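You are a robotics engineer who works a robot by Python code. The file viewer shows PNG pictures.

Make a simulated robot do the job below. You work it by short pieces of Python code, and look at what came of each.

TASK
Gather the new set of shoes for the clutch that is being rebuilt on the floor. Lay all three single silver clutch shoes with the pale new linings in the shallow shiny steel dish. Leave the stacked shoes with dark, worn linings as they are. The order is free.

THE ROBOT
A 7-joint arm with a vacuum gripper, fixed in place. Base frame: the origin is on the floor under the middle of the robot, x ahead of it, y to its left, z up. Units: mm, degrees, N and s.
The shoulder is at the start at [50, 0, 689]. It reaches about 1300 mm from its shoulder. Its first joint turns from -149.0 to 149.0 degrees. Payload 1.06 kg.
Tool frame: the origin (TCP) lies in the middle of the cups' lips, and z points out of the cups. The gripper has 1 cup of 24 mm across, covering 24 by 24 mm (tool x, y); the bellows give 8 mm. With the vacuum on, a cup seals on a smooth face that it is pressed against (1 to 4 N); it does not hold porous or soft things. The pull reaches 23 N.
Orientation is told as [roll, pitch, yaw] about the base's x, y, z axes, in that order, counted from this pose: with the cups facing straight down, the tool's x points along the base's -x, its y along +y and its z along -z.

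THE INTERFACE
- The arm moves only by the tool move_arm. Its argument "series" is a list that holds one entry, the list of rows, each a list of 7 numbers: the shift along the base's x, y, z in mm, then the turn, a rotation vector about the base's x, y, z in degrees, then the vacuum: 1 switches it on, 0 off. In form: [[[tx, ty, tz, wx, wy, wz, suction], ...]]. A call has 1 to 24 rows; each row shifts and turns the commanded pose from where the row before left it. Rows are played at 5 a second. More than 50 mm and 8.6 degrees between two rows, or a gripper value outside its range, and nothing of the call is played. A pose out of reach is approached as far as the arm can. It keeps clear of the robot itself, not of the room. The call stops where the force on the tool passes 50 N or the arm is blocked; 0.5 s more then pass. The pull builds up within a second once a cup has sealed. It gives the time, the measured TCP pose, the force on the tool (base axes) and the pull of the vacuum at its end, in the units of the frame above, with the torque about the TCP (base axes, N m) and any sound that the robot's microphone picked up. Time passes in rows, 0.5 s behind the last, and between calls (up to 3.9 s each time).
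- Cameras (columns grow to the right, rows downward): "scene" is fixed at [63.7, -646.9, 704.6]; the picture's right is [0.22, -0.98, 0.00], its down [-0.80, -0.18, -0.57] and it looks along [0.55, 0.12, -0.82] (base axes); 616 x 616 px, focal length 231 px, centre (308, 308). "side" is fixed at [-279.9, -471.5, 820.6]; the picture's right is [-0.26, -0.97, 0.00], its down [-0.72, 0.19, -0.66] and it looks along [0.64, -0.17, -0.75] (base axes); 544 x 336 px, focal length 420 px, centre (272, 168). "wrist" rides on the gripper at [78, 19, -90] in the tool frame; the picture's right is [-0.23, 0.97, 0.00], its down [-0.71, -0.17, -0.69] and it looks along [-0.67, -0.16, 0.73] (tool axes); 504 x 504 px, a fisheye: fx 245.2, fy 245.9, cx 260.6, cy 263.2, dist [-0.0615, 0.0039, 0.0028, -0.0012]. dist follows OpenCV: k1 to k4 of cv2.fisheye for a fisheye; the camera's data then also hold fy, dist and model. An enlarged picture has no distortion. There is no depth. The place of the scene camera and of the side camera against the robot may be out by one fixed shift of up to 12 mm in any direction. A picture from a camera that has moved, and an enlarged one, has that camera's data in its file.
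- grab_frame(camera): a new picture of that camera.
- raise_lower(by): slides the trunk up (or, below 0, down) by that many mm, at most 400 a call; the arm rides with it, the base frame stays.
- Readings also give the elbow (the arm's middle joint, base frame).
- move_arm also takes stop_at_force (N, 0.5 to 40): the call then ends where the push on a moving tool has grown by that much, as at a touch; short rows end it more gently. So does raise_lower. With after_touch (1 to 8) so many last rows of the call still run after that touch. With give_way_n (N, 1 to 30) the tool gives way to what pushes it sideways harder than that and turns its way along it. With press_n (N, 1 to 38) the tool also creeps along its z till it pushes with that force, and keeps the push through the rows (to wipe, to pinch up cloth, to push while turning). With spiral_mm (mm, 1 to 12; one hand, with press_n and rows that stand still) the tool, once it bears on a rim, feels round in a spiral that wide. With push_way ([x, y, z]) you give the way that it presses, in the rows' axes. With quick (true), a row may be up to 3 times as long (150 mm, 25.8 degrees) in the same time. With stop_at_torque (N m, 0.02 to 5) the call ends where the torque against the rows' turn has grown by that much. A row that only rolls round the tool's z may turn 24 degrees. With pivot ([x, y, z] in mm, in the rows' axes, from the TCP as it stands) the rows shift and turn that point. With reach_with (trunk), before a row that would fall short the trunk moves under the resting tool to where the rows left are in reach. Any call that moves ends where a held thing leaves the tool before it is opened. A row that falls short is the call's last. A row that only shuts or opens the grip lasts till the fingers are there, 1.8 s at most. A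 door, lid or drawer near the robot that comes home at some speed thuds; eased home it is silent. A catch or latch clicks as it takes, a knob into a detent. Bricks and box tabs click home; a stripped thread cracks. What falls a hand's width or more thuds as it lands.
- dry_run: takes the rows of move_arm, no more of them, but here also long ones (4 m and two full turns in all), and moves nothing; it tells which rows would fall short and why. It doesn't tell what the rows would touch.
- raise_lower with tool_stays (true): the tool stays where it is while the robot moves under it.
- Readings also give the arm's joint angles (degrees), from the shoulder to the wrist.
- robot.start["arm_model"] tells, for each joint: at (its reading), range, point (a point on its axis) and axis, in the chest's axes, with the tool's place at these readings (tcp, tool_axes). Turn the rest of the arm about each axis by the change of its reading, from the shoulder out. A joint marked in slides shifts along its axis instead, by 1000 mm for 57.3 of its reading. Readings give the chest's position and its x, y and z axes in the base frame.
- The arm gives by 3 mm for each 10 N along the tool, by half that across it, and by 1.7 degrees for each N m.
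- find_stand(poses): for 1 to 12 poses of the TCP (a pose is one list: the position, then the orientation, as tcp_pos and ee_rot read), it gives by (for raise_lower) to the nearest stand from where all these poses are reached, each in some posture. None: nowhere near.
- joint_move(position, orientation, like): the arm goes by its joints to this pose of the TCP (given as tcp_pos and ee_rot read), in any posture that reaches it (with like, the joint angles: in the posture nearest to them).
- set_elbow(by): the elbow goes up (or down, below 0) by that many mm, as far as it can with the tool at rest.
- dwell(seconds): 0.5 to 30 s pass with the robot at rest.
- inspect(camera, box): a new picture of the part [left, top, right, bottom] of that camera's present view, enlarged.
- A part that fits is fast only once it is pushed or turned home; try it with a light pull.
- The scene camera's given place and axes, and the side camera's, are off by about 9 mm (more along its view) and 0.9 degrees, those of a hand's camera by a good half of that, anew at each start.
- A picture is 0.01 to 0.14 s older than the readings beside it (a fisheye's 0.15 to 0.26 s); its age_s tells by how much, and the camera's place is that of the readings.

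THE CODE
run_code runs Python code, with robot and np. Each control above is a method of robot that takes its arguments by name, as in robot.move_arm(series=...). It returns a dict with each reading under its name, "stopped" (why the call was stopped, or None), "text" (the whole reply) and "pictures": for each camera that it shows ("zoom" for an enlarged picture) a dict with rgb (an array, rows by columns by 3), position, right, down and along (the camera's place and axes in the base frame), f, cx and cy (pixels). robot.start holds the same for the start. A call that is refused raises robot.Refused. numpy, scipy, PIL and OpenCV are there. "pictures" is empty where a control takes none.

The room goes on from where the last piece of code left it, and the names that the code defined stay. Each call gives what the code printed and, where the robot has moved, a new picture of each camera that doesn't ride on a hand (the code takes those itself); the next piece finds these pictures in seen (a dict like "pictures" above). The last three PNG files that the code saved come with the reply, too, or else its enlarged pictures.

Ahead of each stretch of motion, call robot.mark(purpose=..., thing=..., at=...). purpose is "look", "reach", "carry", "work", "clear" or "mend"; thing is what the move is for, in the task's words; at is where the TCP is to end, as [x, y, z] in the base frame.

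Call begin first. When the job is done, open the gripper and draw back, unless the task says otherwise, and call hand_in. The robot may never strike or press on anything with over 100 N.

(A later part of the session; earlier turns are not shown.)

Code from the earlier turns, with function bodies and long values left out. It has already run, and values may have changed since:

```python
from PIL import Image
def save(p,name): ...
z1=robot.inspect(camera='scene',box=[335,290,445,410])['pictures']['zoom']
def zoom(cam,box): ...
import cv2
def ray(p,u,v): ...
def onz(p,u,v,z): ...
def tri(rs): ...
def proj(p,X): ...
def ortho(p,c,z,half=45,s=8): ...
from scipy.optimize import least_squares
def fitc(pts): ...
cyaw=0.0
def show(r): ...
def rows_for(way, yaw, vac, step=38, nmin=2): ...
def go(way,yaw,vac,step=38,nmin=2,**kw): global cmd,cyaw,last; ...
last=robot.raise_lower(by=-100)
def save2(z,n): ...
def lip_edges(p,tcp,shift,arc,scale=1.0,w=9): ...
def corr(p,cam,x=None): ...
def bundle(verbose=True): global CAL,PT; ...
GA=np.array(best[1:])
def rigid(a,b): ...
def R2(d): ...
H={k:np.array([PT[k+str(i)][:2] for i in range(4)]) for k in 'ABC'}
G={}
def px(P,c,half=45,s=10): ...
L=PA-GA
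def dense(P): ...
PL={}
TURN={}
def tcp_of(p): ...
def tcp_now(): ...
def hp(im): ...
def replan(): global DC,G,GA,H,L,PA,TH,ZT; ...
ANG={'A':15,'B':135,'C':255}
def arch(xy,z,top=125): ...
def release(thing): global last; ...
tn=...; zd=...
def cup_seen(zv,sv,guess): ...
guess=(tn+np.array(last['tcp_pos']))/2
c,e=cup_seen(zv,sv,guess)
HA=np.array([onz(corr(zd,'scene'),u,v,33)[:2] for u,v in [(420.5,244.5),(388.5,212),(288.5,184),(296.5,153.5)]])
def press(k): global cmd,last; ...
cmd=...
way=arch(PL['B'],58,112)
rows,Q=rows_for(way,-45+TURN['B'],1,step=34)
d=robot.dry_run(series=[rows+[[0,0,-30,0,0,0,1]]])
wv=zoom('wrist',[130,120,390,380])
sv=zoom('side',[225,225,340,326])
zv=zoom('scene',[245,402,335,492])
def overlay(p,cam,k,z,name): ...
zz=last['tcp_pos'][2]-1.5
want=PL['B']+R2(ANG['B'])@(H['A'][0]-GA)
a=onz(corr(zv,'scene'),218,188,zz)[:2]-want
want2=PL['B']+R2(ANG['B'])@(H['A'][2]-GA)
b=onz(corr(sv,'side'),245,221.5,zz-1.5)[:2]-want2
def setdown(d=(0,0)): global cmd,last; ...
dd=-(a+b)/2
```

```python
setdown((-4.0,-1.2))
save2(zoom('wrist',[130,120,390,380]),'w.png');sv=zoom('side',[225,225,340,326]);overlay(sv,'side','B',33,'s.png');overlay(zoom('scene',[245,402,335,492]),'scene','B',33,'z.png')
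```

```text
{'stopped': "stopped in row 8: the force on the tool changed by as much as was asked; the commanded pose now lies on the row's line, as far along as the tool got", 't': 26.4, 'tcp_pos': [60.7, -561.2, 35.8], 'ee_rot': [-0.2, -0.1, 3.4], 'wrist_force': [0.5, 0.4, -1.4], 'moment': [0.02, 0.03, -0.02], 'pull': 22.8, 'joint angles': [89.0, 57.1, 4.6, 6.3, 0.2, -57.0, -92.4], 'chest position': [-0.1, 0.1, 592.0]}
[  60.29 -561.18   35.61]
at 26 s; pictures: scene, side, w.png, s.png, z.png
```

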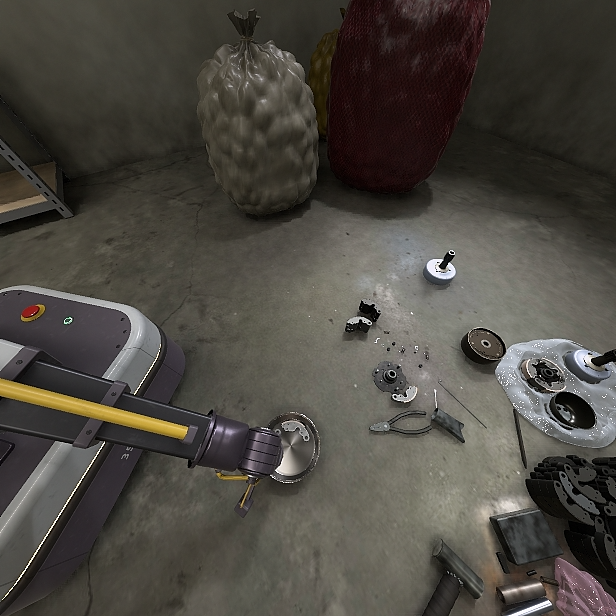

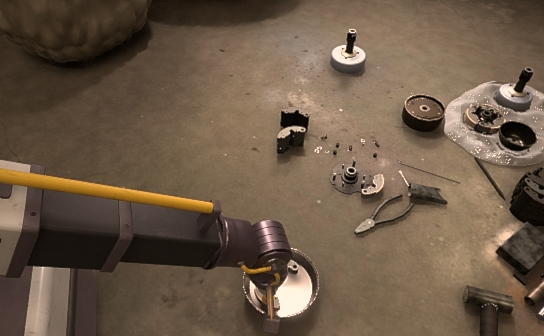

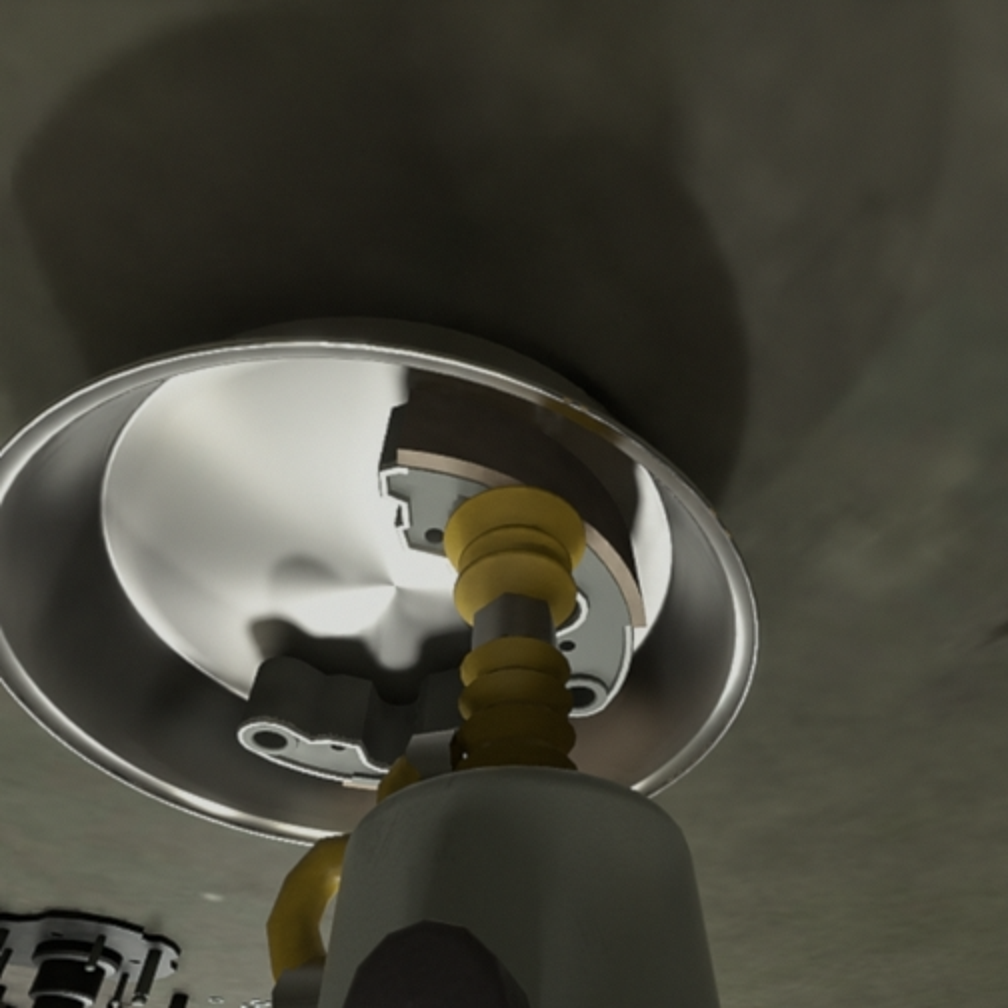

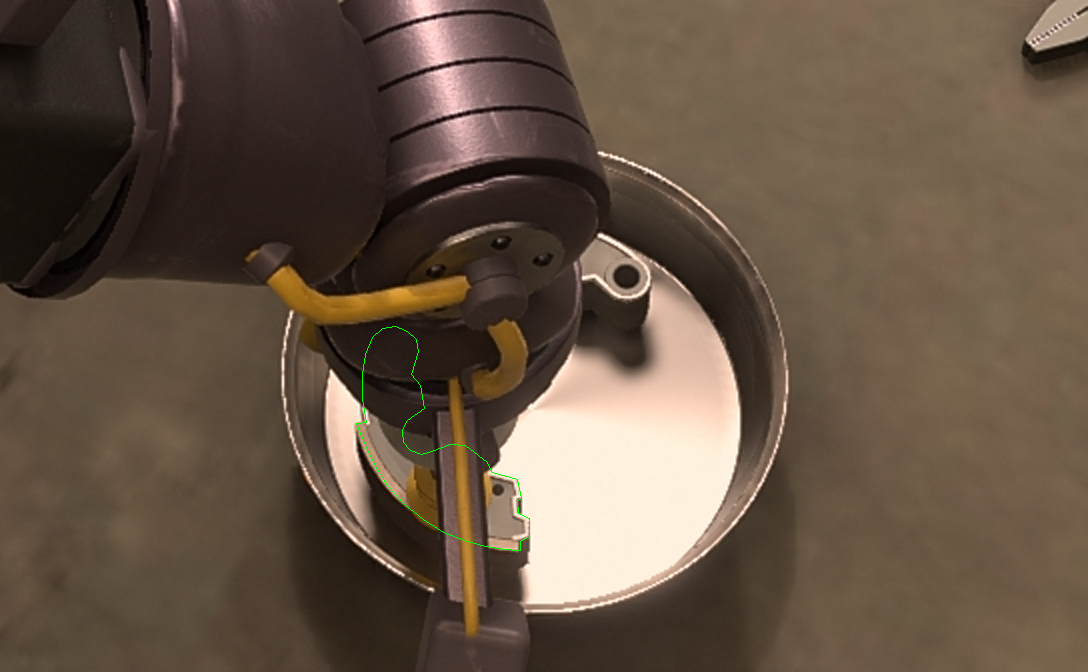

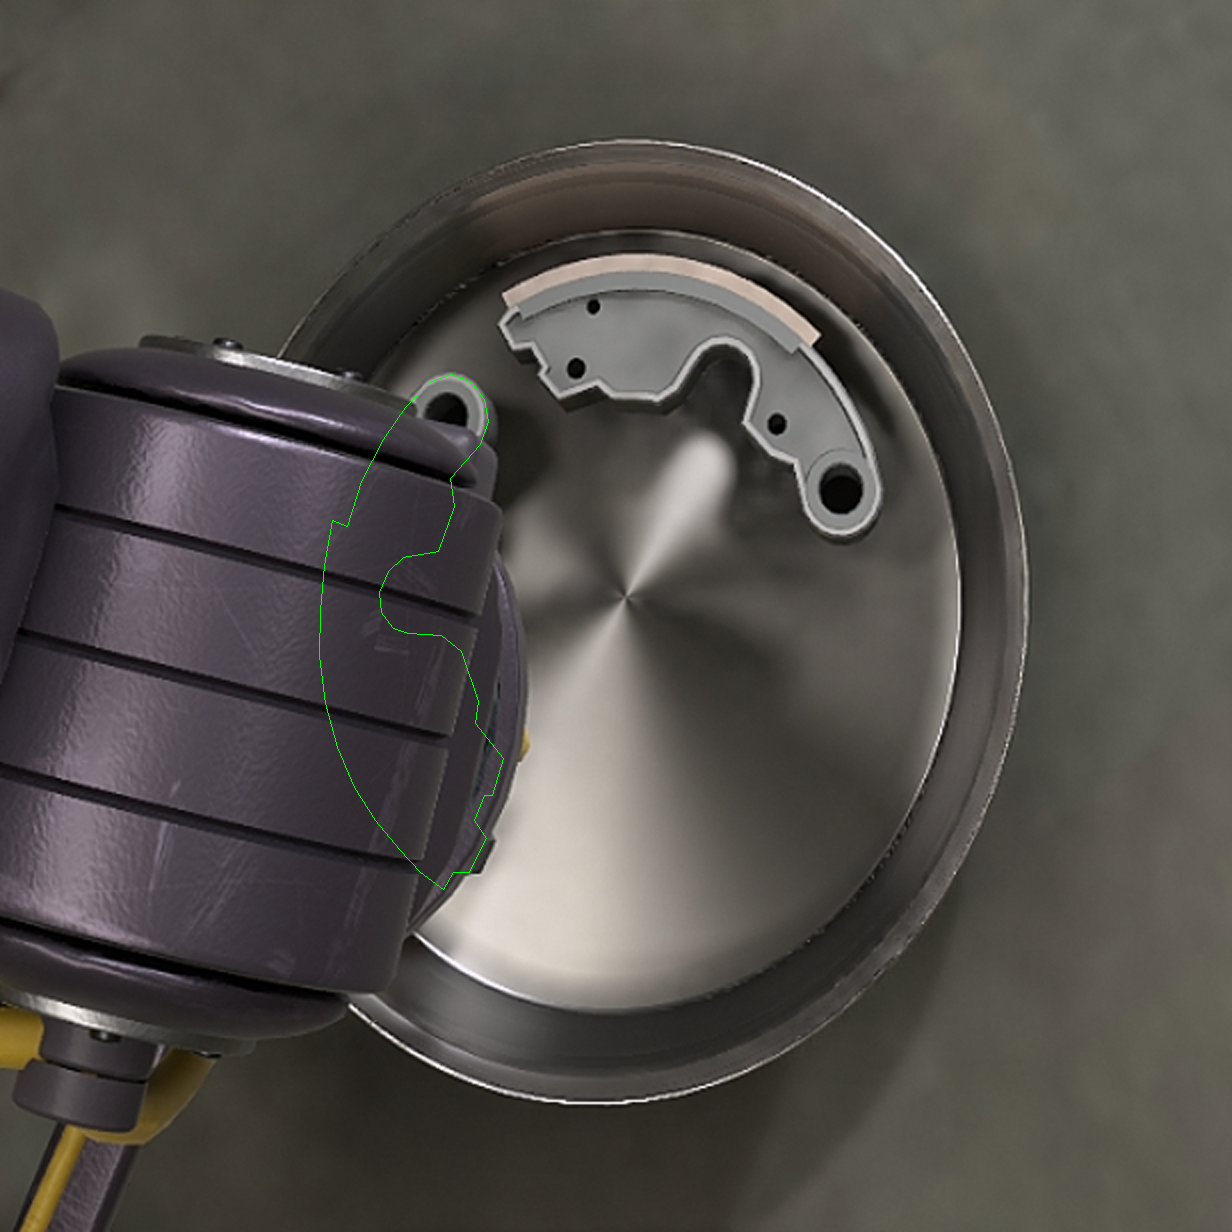

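```python
release('second new clutch shoe')
if last['pull']<2:
    robot.mark(purpose='reach',thing='third new clutch shoe',at=[*map(float,G['C']),20])
    go(arch(G['C']-[1.2,0.5],31,90),-45,0,step=38)
    tn=tcp_now();print(tn)
    zv=zoom('scene',[389,372,427,410]);sv=zoom('side',[348,162,406,198]);zd=zoom('scene',[245,402,335,492])
    save(zv,'z.png');save2(sv,'s.png');overlay(zd,'scene','C',33,'d.png')
    guess=(tn+np.array(last['tcp_pos']))/2;c,e=cup_seen(zv,sv,guess);c,e=cup_seen(zv,sv,np.r_[c[:2],guess[2]]);print(c,e,G['C'])
```

```text
{'stopped': None, 't': 27.4, 'tcp_pos': [60.7, -563.1, 35.8], 'ee_rot': [-0.2, -0.1, 3.4], 'wrist_force': [-0.2, -0.3, 0.4], 'moment': [-0.01, 0.0, -0.01], 'pull': 0.1, 'joint angles': [89.0, 57.1, 4.6, 6.3, 0.2, -57.0, -92.4], 'chest position': [-0.1, 0.1, 592.0]}
{'stopped': None, 't': 31.5, 'tcp_pos': [289.1, -894.4, 29.6], 'ee_rot': [-0.1, 0.2, -44.7], 'wrist_force': [0.4, 0.5, 0.2], 'moment': [-0.02, -0.02, -0.02], 'pull': 0.0, 'joint angles': [75.0, 68.3, 14.0, 15.6, -0.2, -68.5, -30.2], 'chest position': [-0.1, 0.0, 592.0]}
[ 289.32 -892.16   30.5 ]
[ 289.79 -891.24   31.13] 0.04983006754961661 [ 288.97 -893.47]
at 32 s; pictures: scene, side, z.png, s.png, d.png
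```

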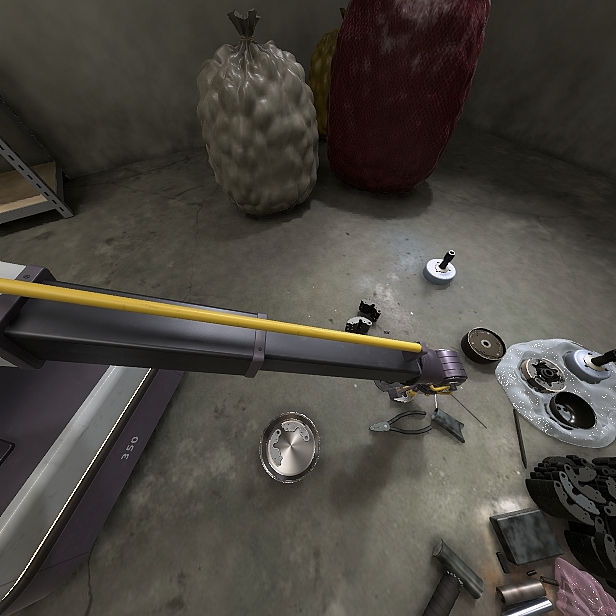

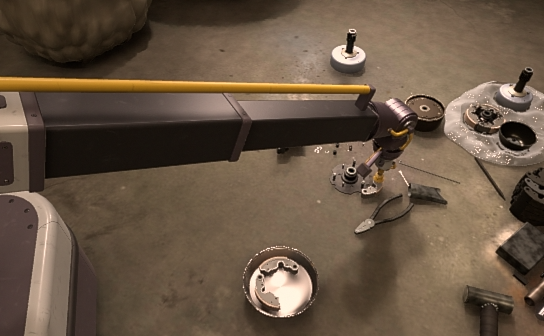

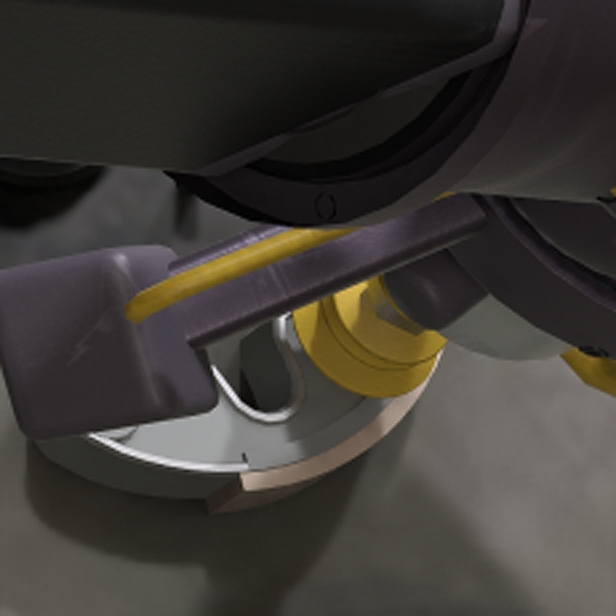

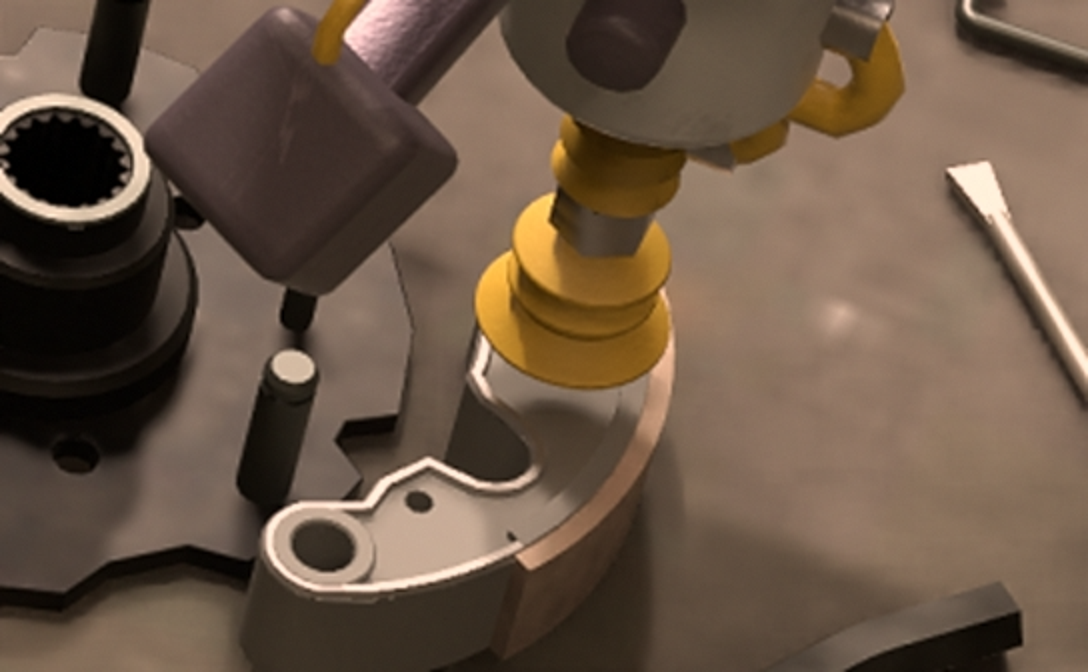

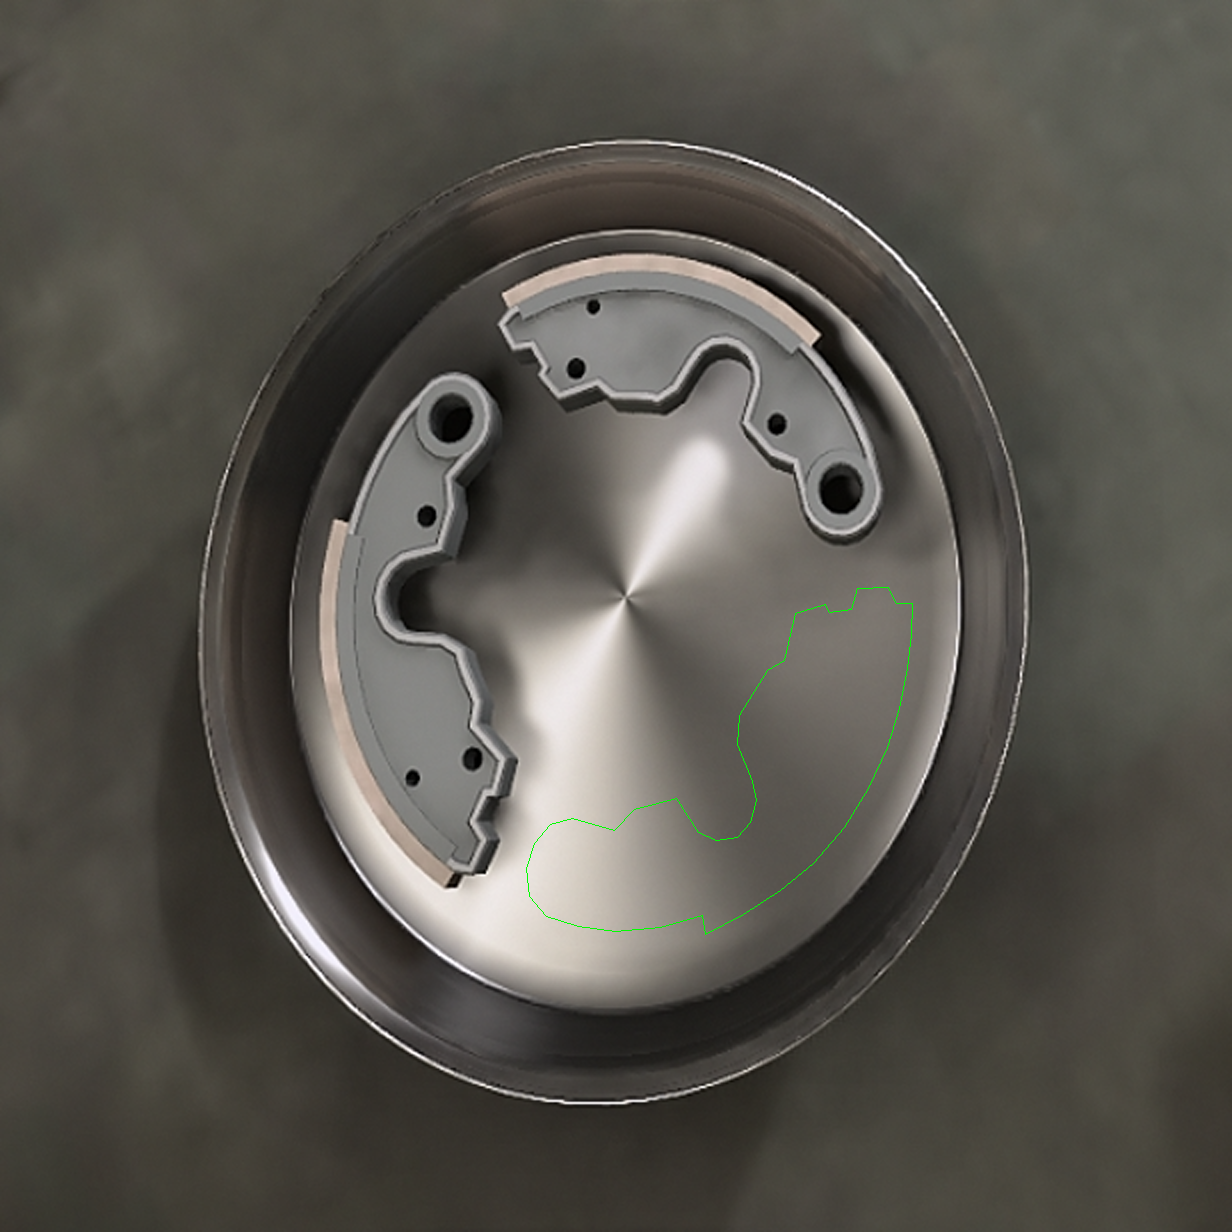

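```python
cmd=c.copy();press('C')
if last['pull']>15:
    way=arch(PL['C']-[2.0,1.0],58,112);rows,Q=rows_for(way,-45+TURN['C'],1,step=34)
    d=robot.dry_run(series=[rows]);print(d['text'])
    robot.mark(purpose='carry',thing='third new clutch shoe',at=[*map(float,PL['C']),35])
    if d['text'].startswith('every row'): go(way,-45+TURN['C'],1,step=34)
    print(tcp_now())
wv=zoom('wrist',[130,120,390,380]);sv=zoom('side',[225,225,340,326]);zv=zoom('scene',[245,402,335,492])
zz=last['tcp_pos'][2]-1.5
overlay(wv,'wrist','C',zz,'w.png');overlay(sv,'side','C',zz,'s.png');overlay(zv,'scene','C',zz,'z.png')
```

```text
{'stopped': "stopped in row 6: the force on the tool changed by as much as was asked; the commanded pose now lies on the row's line, as far along as the tool got", 't': 33.2, 'tcp_pos': [286.5, -897.3, 19.1], 'ee_rot': [-0.2, 0.1, -45.2], 'wrist_force': [-0.4, -0.2, -0.1], 'moment': [-0.04, -0.04, -0.01], 'pull': 22.9, 'joint angles': [75.1, 67.8, 14.2, 15.7, -0.2, -67.9, -29.9], 'chest position': [-0.1, 0.1, 592.0]}
[ 287.15 -896.25   20.28]
every row is in reach
{'stopped': None, 't': 37.6, 'tcp_pos': [76.2, -633.9, 58.4], 'ee_rot': [-0.1, 0.1, -31.0], 'wrist_force': [0.4, 0.1, -2.7], 'moment': [0.02, 0.0, 0.0], 'pull': 22.9, 'joint angles': [87.6, 61.7, 6.2, 7.5, -0.1, -61.7, -56.7], 'chest position': [-0.1, 0.1, 592.0]}
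[  75.28 -631.93   57.66]
at 38 s; pictures: scene, side, w.png, s.png, z.png
```

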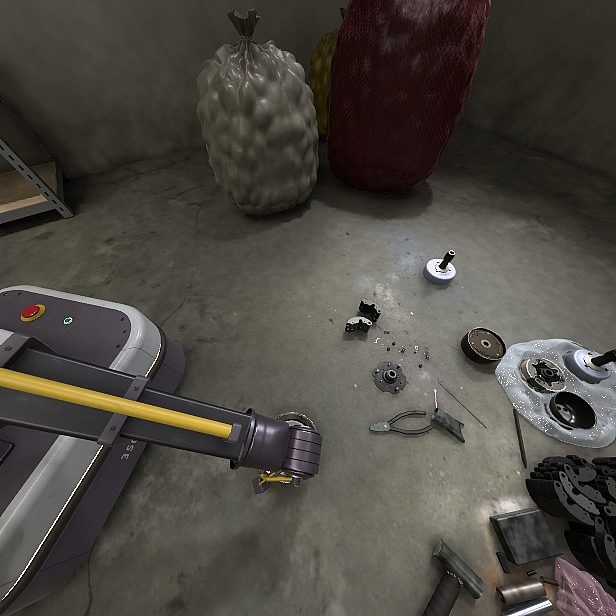

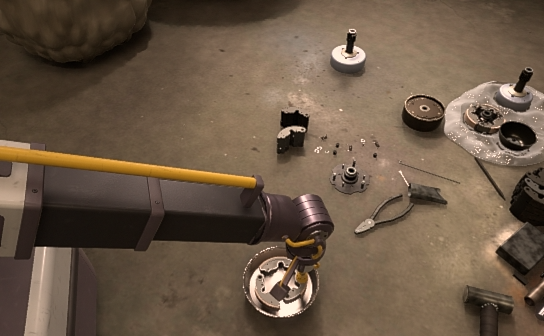

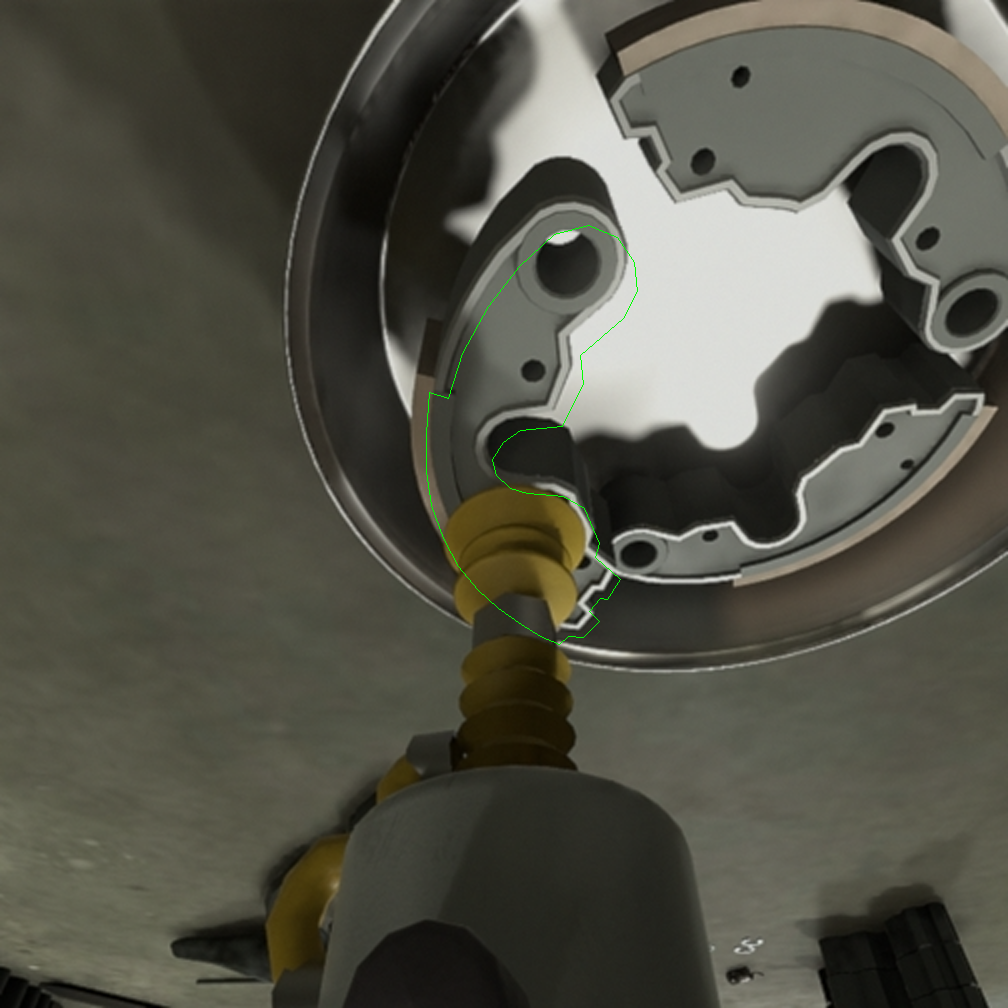

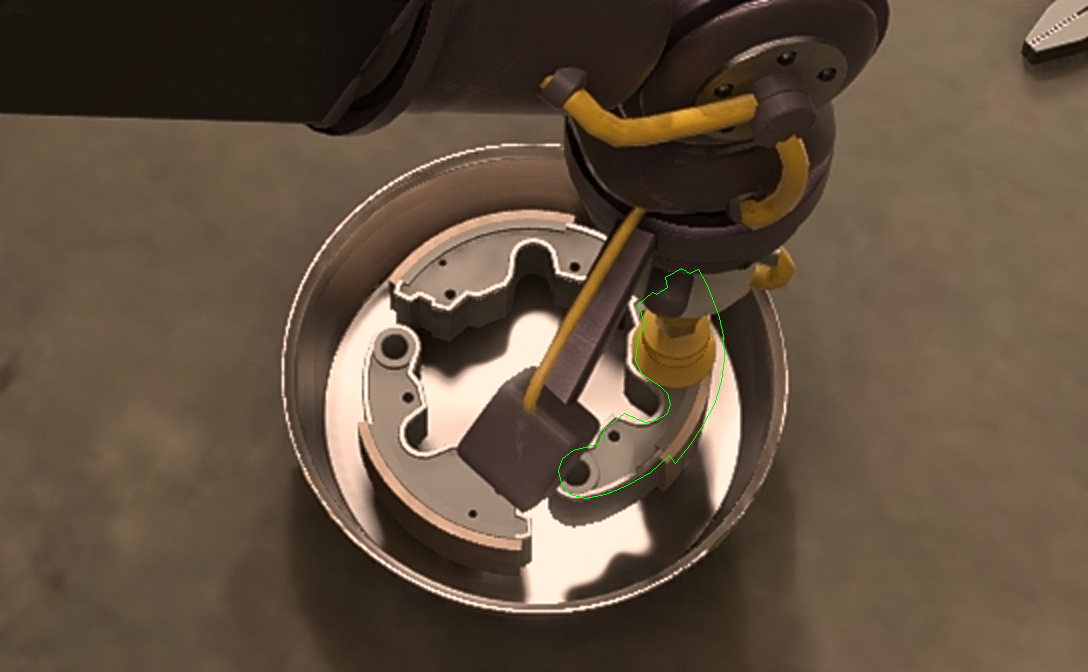

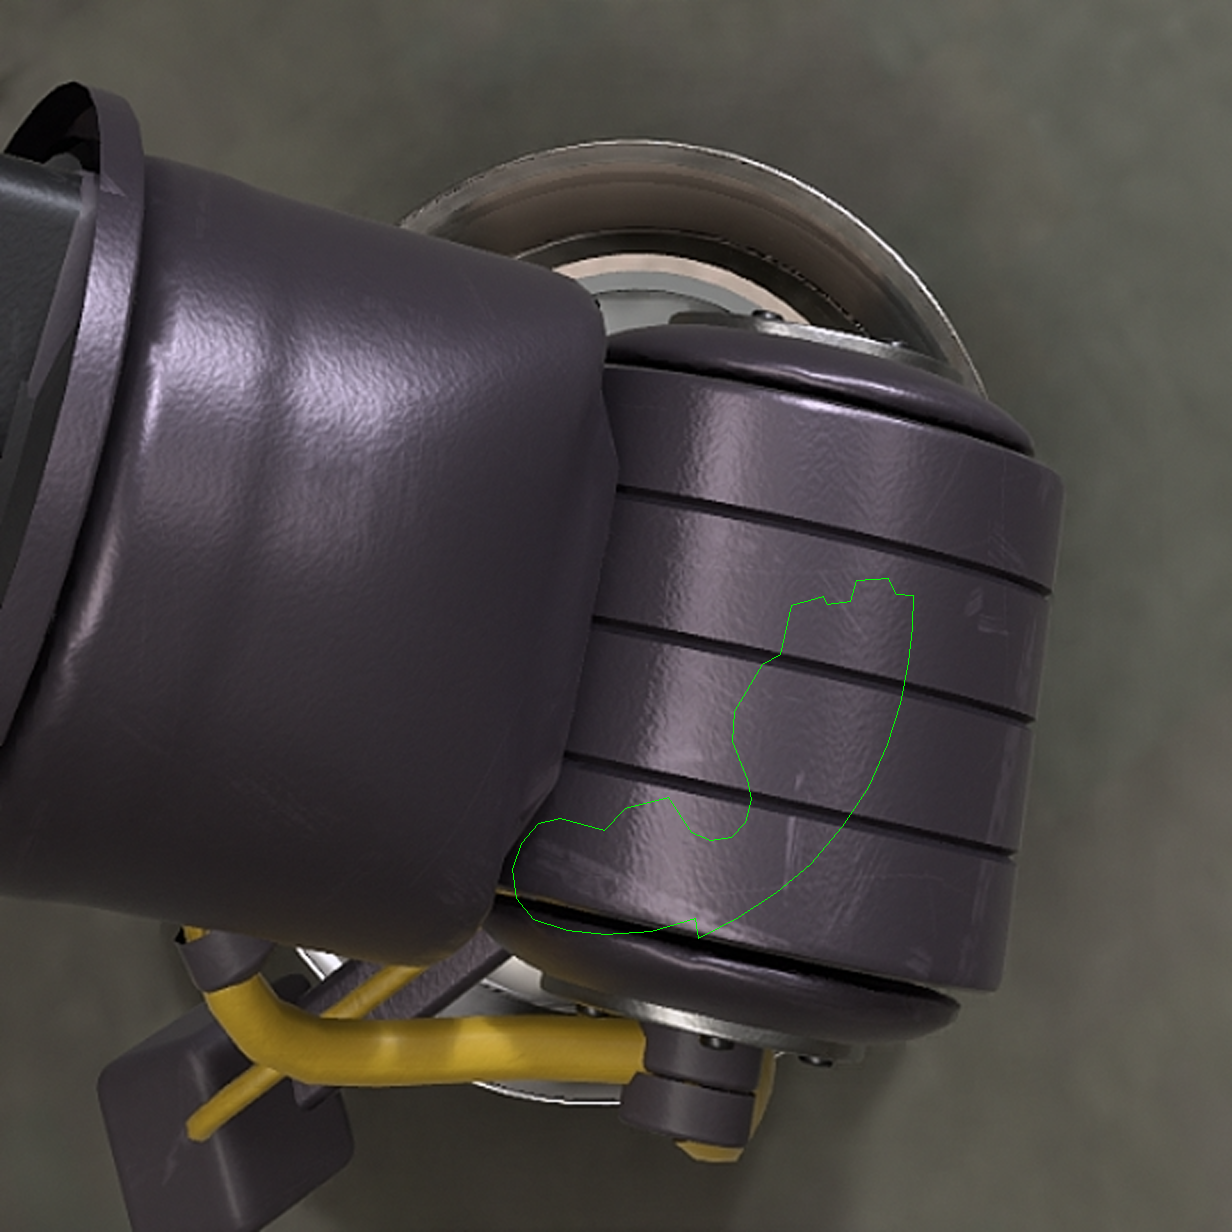

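```python
setdown((0,-0.8))
save2(zoom('wrist',[130,120,390,380]),'w.png');overlay(zoom('side',[225,225,340,326]),'side','C',33,'s.png')
```

```text
{'stopped': "stopped in row 8: the force on the tool changed by as much as was asked; the commanded pose now lies on the row's line, as far along as the tool got", 't': 39.7, 'tcp_pos': [76.1, -634.7, 35.7], 'ee_rot': [-0.1, 0.1, -31.0], 'wrist_force': [-0.1, 0.3, 0.5], 'moment': [0.02, -0.02, 0.02], 'pull': 22.8, 'joint angles': [87.6, 60.2, 6.5, 7.9, -0.2, -60.1, -56.6], 'chest position': [-0.1, 0.1, 592.0]}
[  76.05 -634.29   35.66]
at 40 s; pictures: scene, side, w.png, s.png
```

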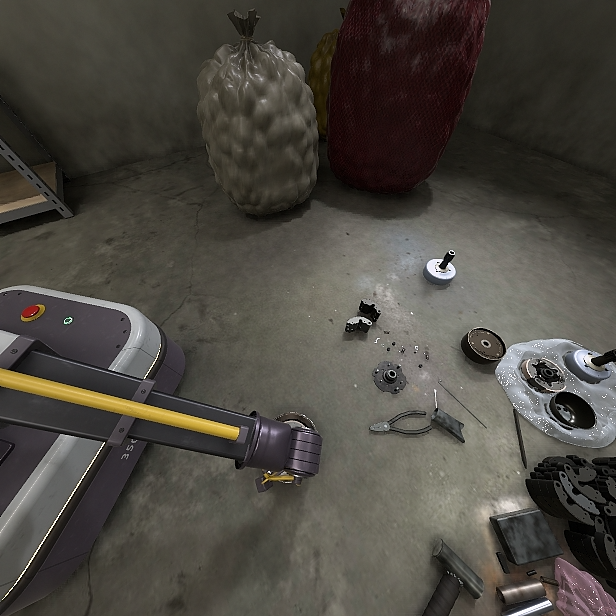

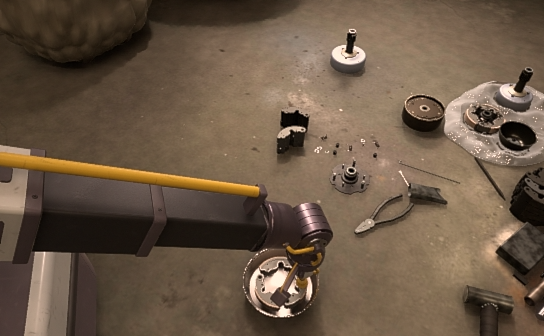

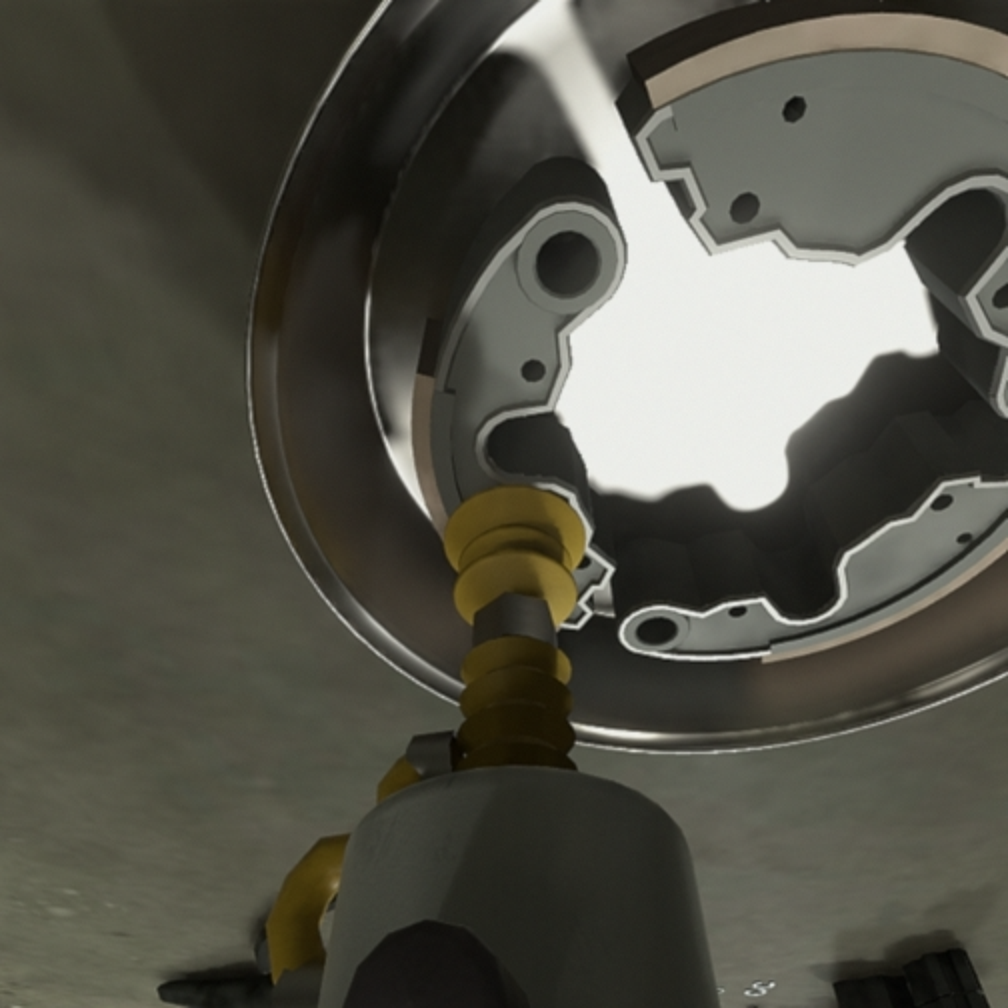

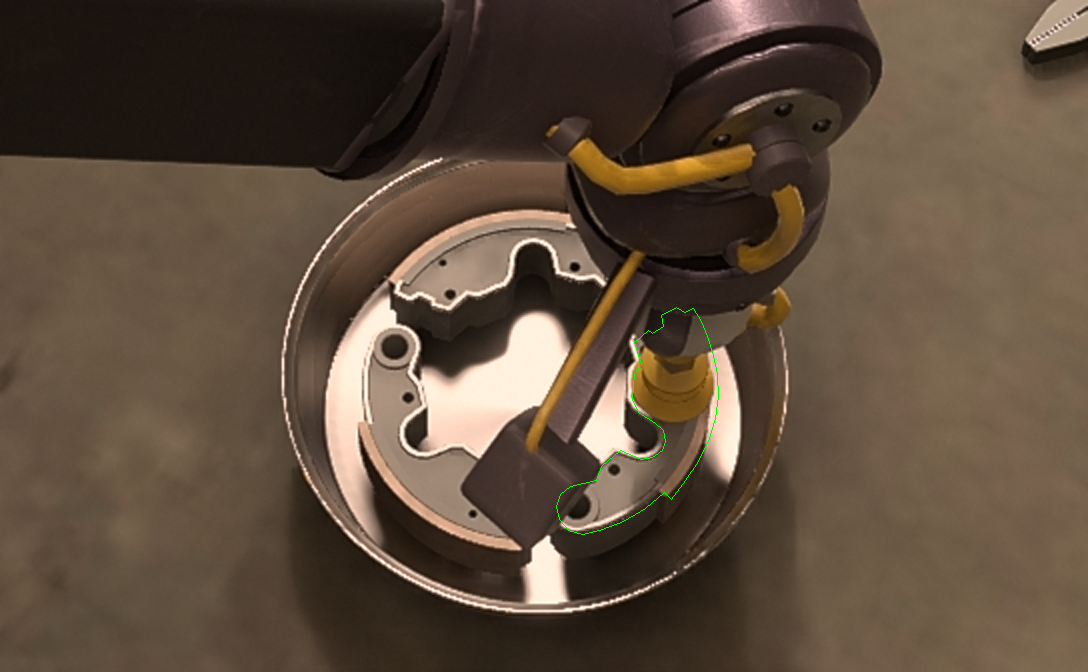

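```python
release('third new clutch shoe')
if last['pull']<2:
    robot.mark(purpose='clear',thing='steel dish with the new shoes',at=[*map(float,cmd[:2]),200])
    go([[*cmd[:2],200]],cyaw,0,step=36)
save2(zoom('side',[225,225,340,326]),'s.png')
ze=zoom('scene',[335,290,445,410]);Image.fromarray(np.hstack([z1['rgb'],ze['rgb']])).save('z.png')
save2(robot.grab_frame(camera='wrist')['pictures']['wrist'],'w.png')
```

```text
{'stopped': None, 't': 40.5, 'tcp_pos': [76.1, -634.6, 35.6], 'ee_rot': [-0.1, 0.1, -31.0], 'wrist_force': [-0.3, 1.1, -0.5], 'moment': [-0.01, -0.05, -0.02], 'pull': 0.0, 'joint angles': [87.6, 60.2, 6.5, 7.9, -0.2, -60.1, -56.6], 'chest position': [-0.1, 0.1, 592.0]}
{'stopped': None, 't': 42.2, 'tcp_pos': [76.0, -634.8, 198.7], 'ee_rot': [-0.1, 0.1, -31.0], 'wrist_force': [0.0, -0.7, 0.3], 'moment': [0.01, -0.04, 0.03], 'pull': 0.1, 'joint angles': [87.6, 72.5, 4.7, 6.0, -0.2, -72.5, -56.7], 'chest position': [-0.1, 0.1, 592.0]}
at 42 s; pictures: scene, side, s.png, z.png, w.png
```

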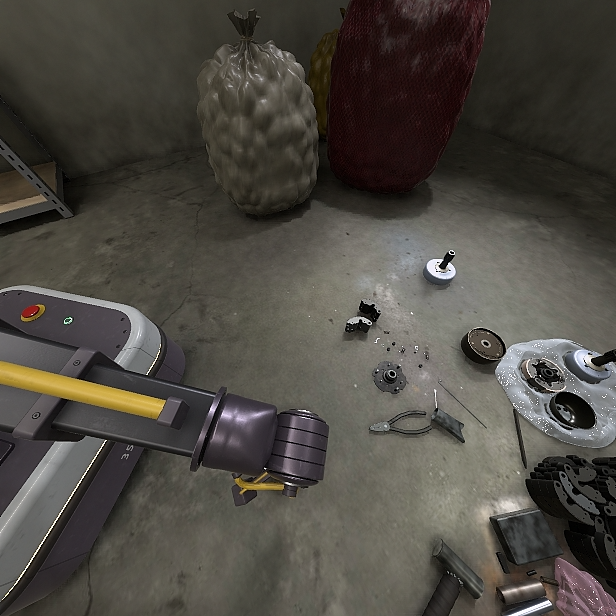

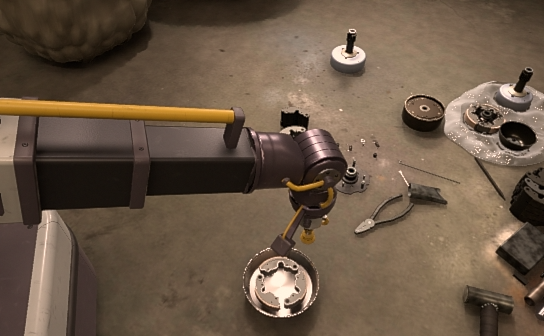

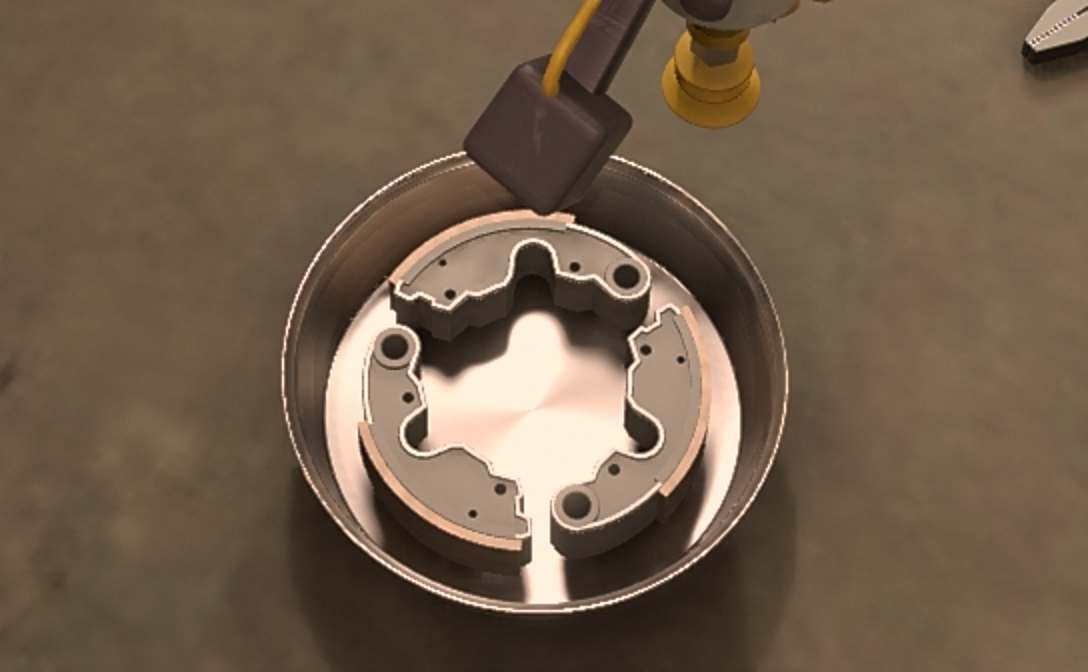

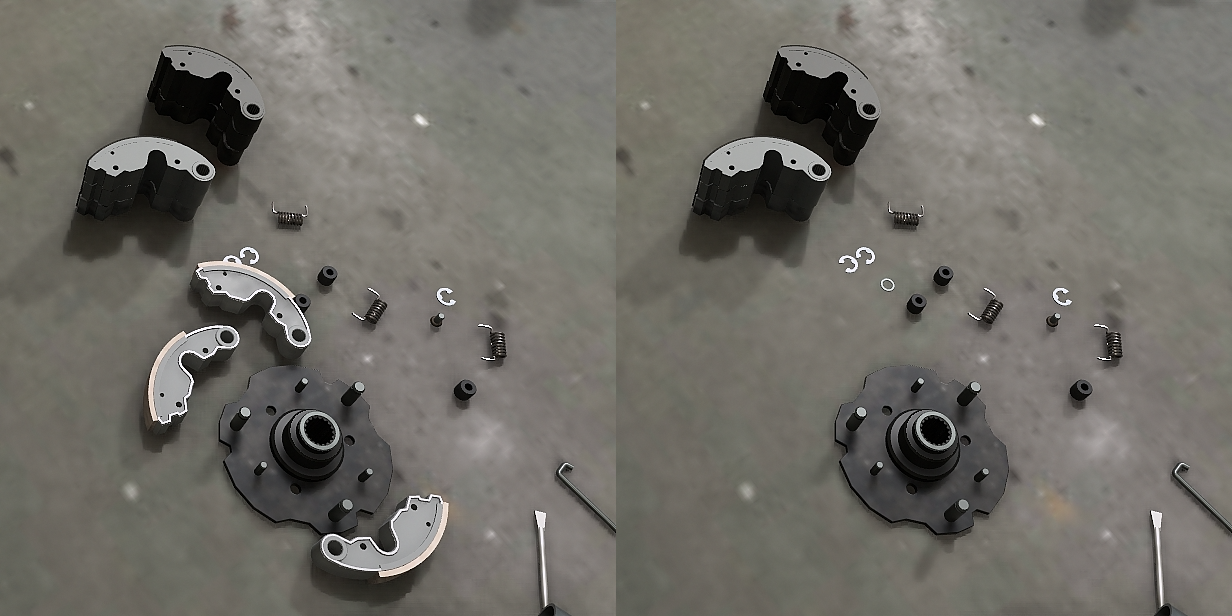

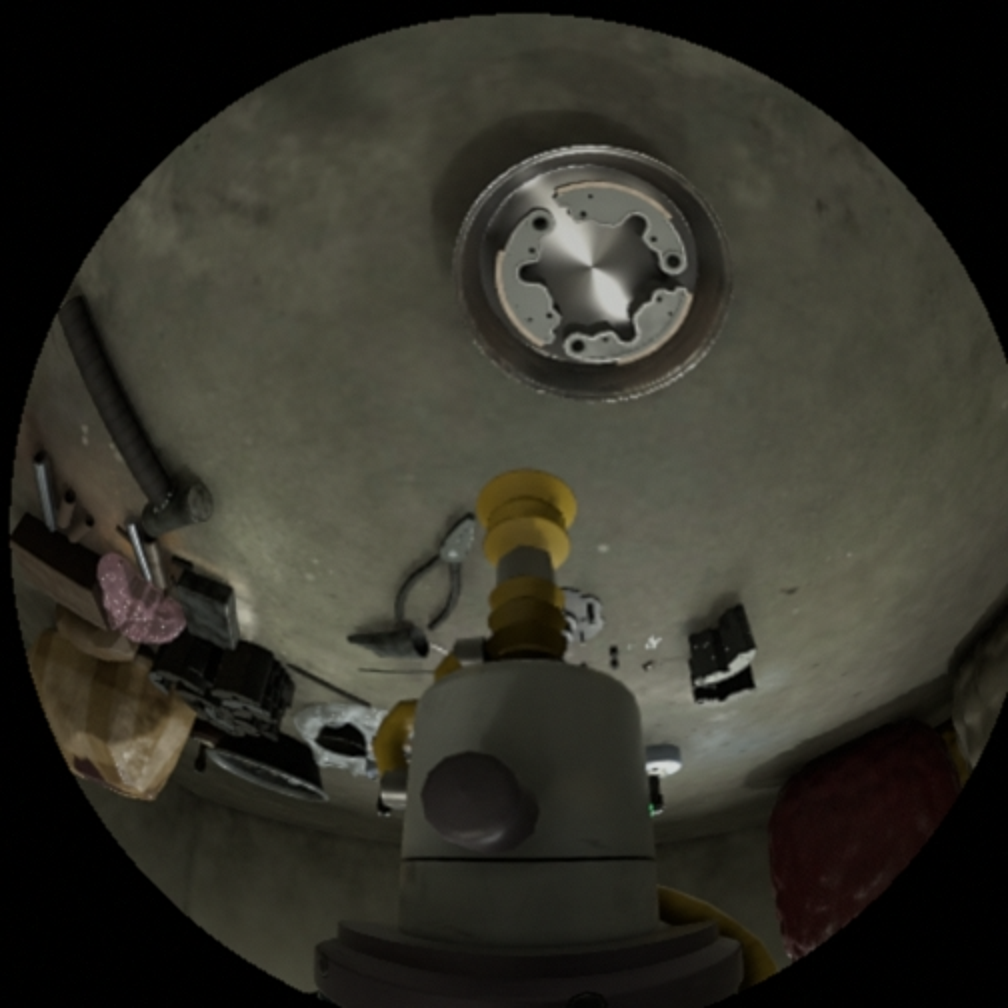

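Request:
hand_in()

```text
Handed in.
```

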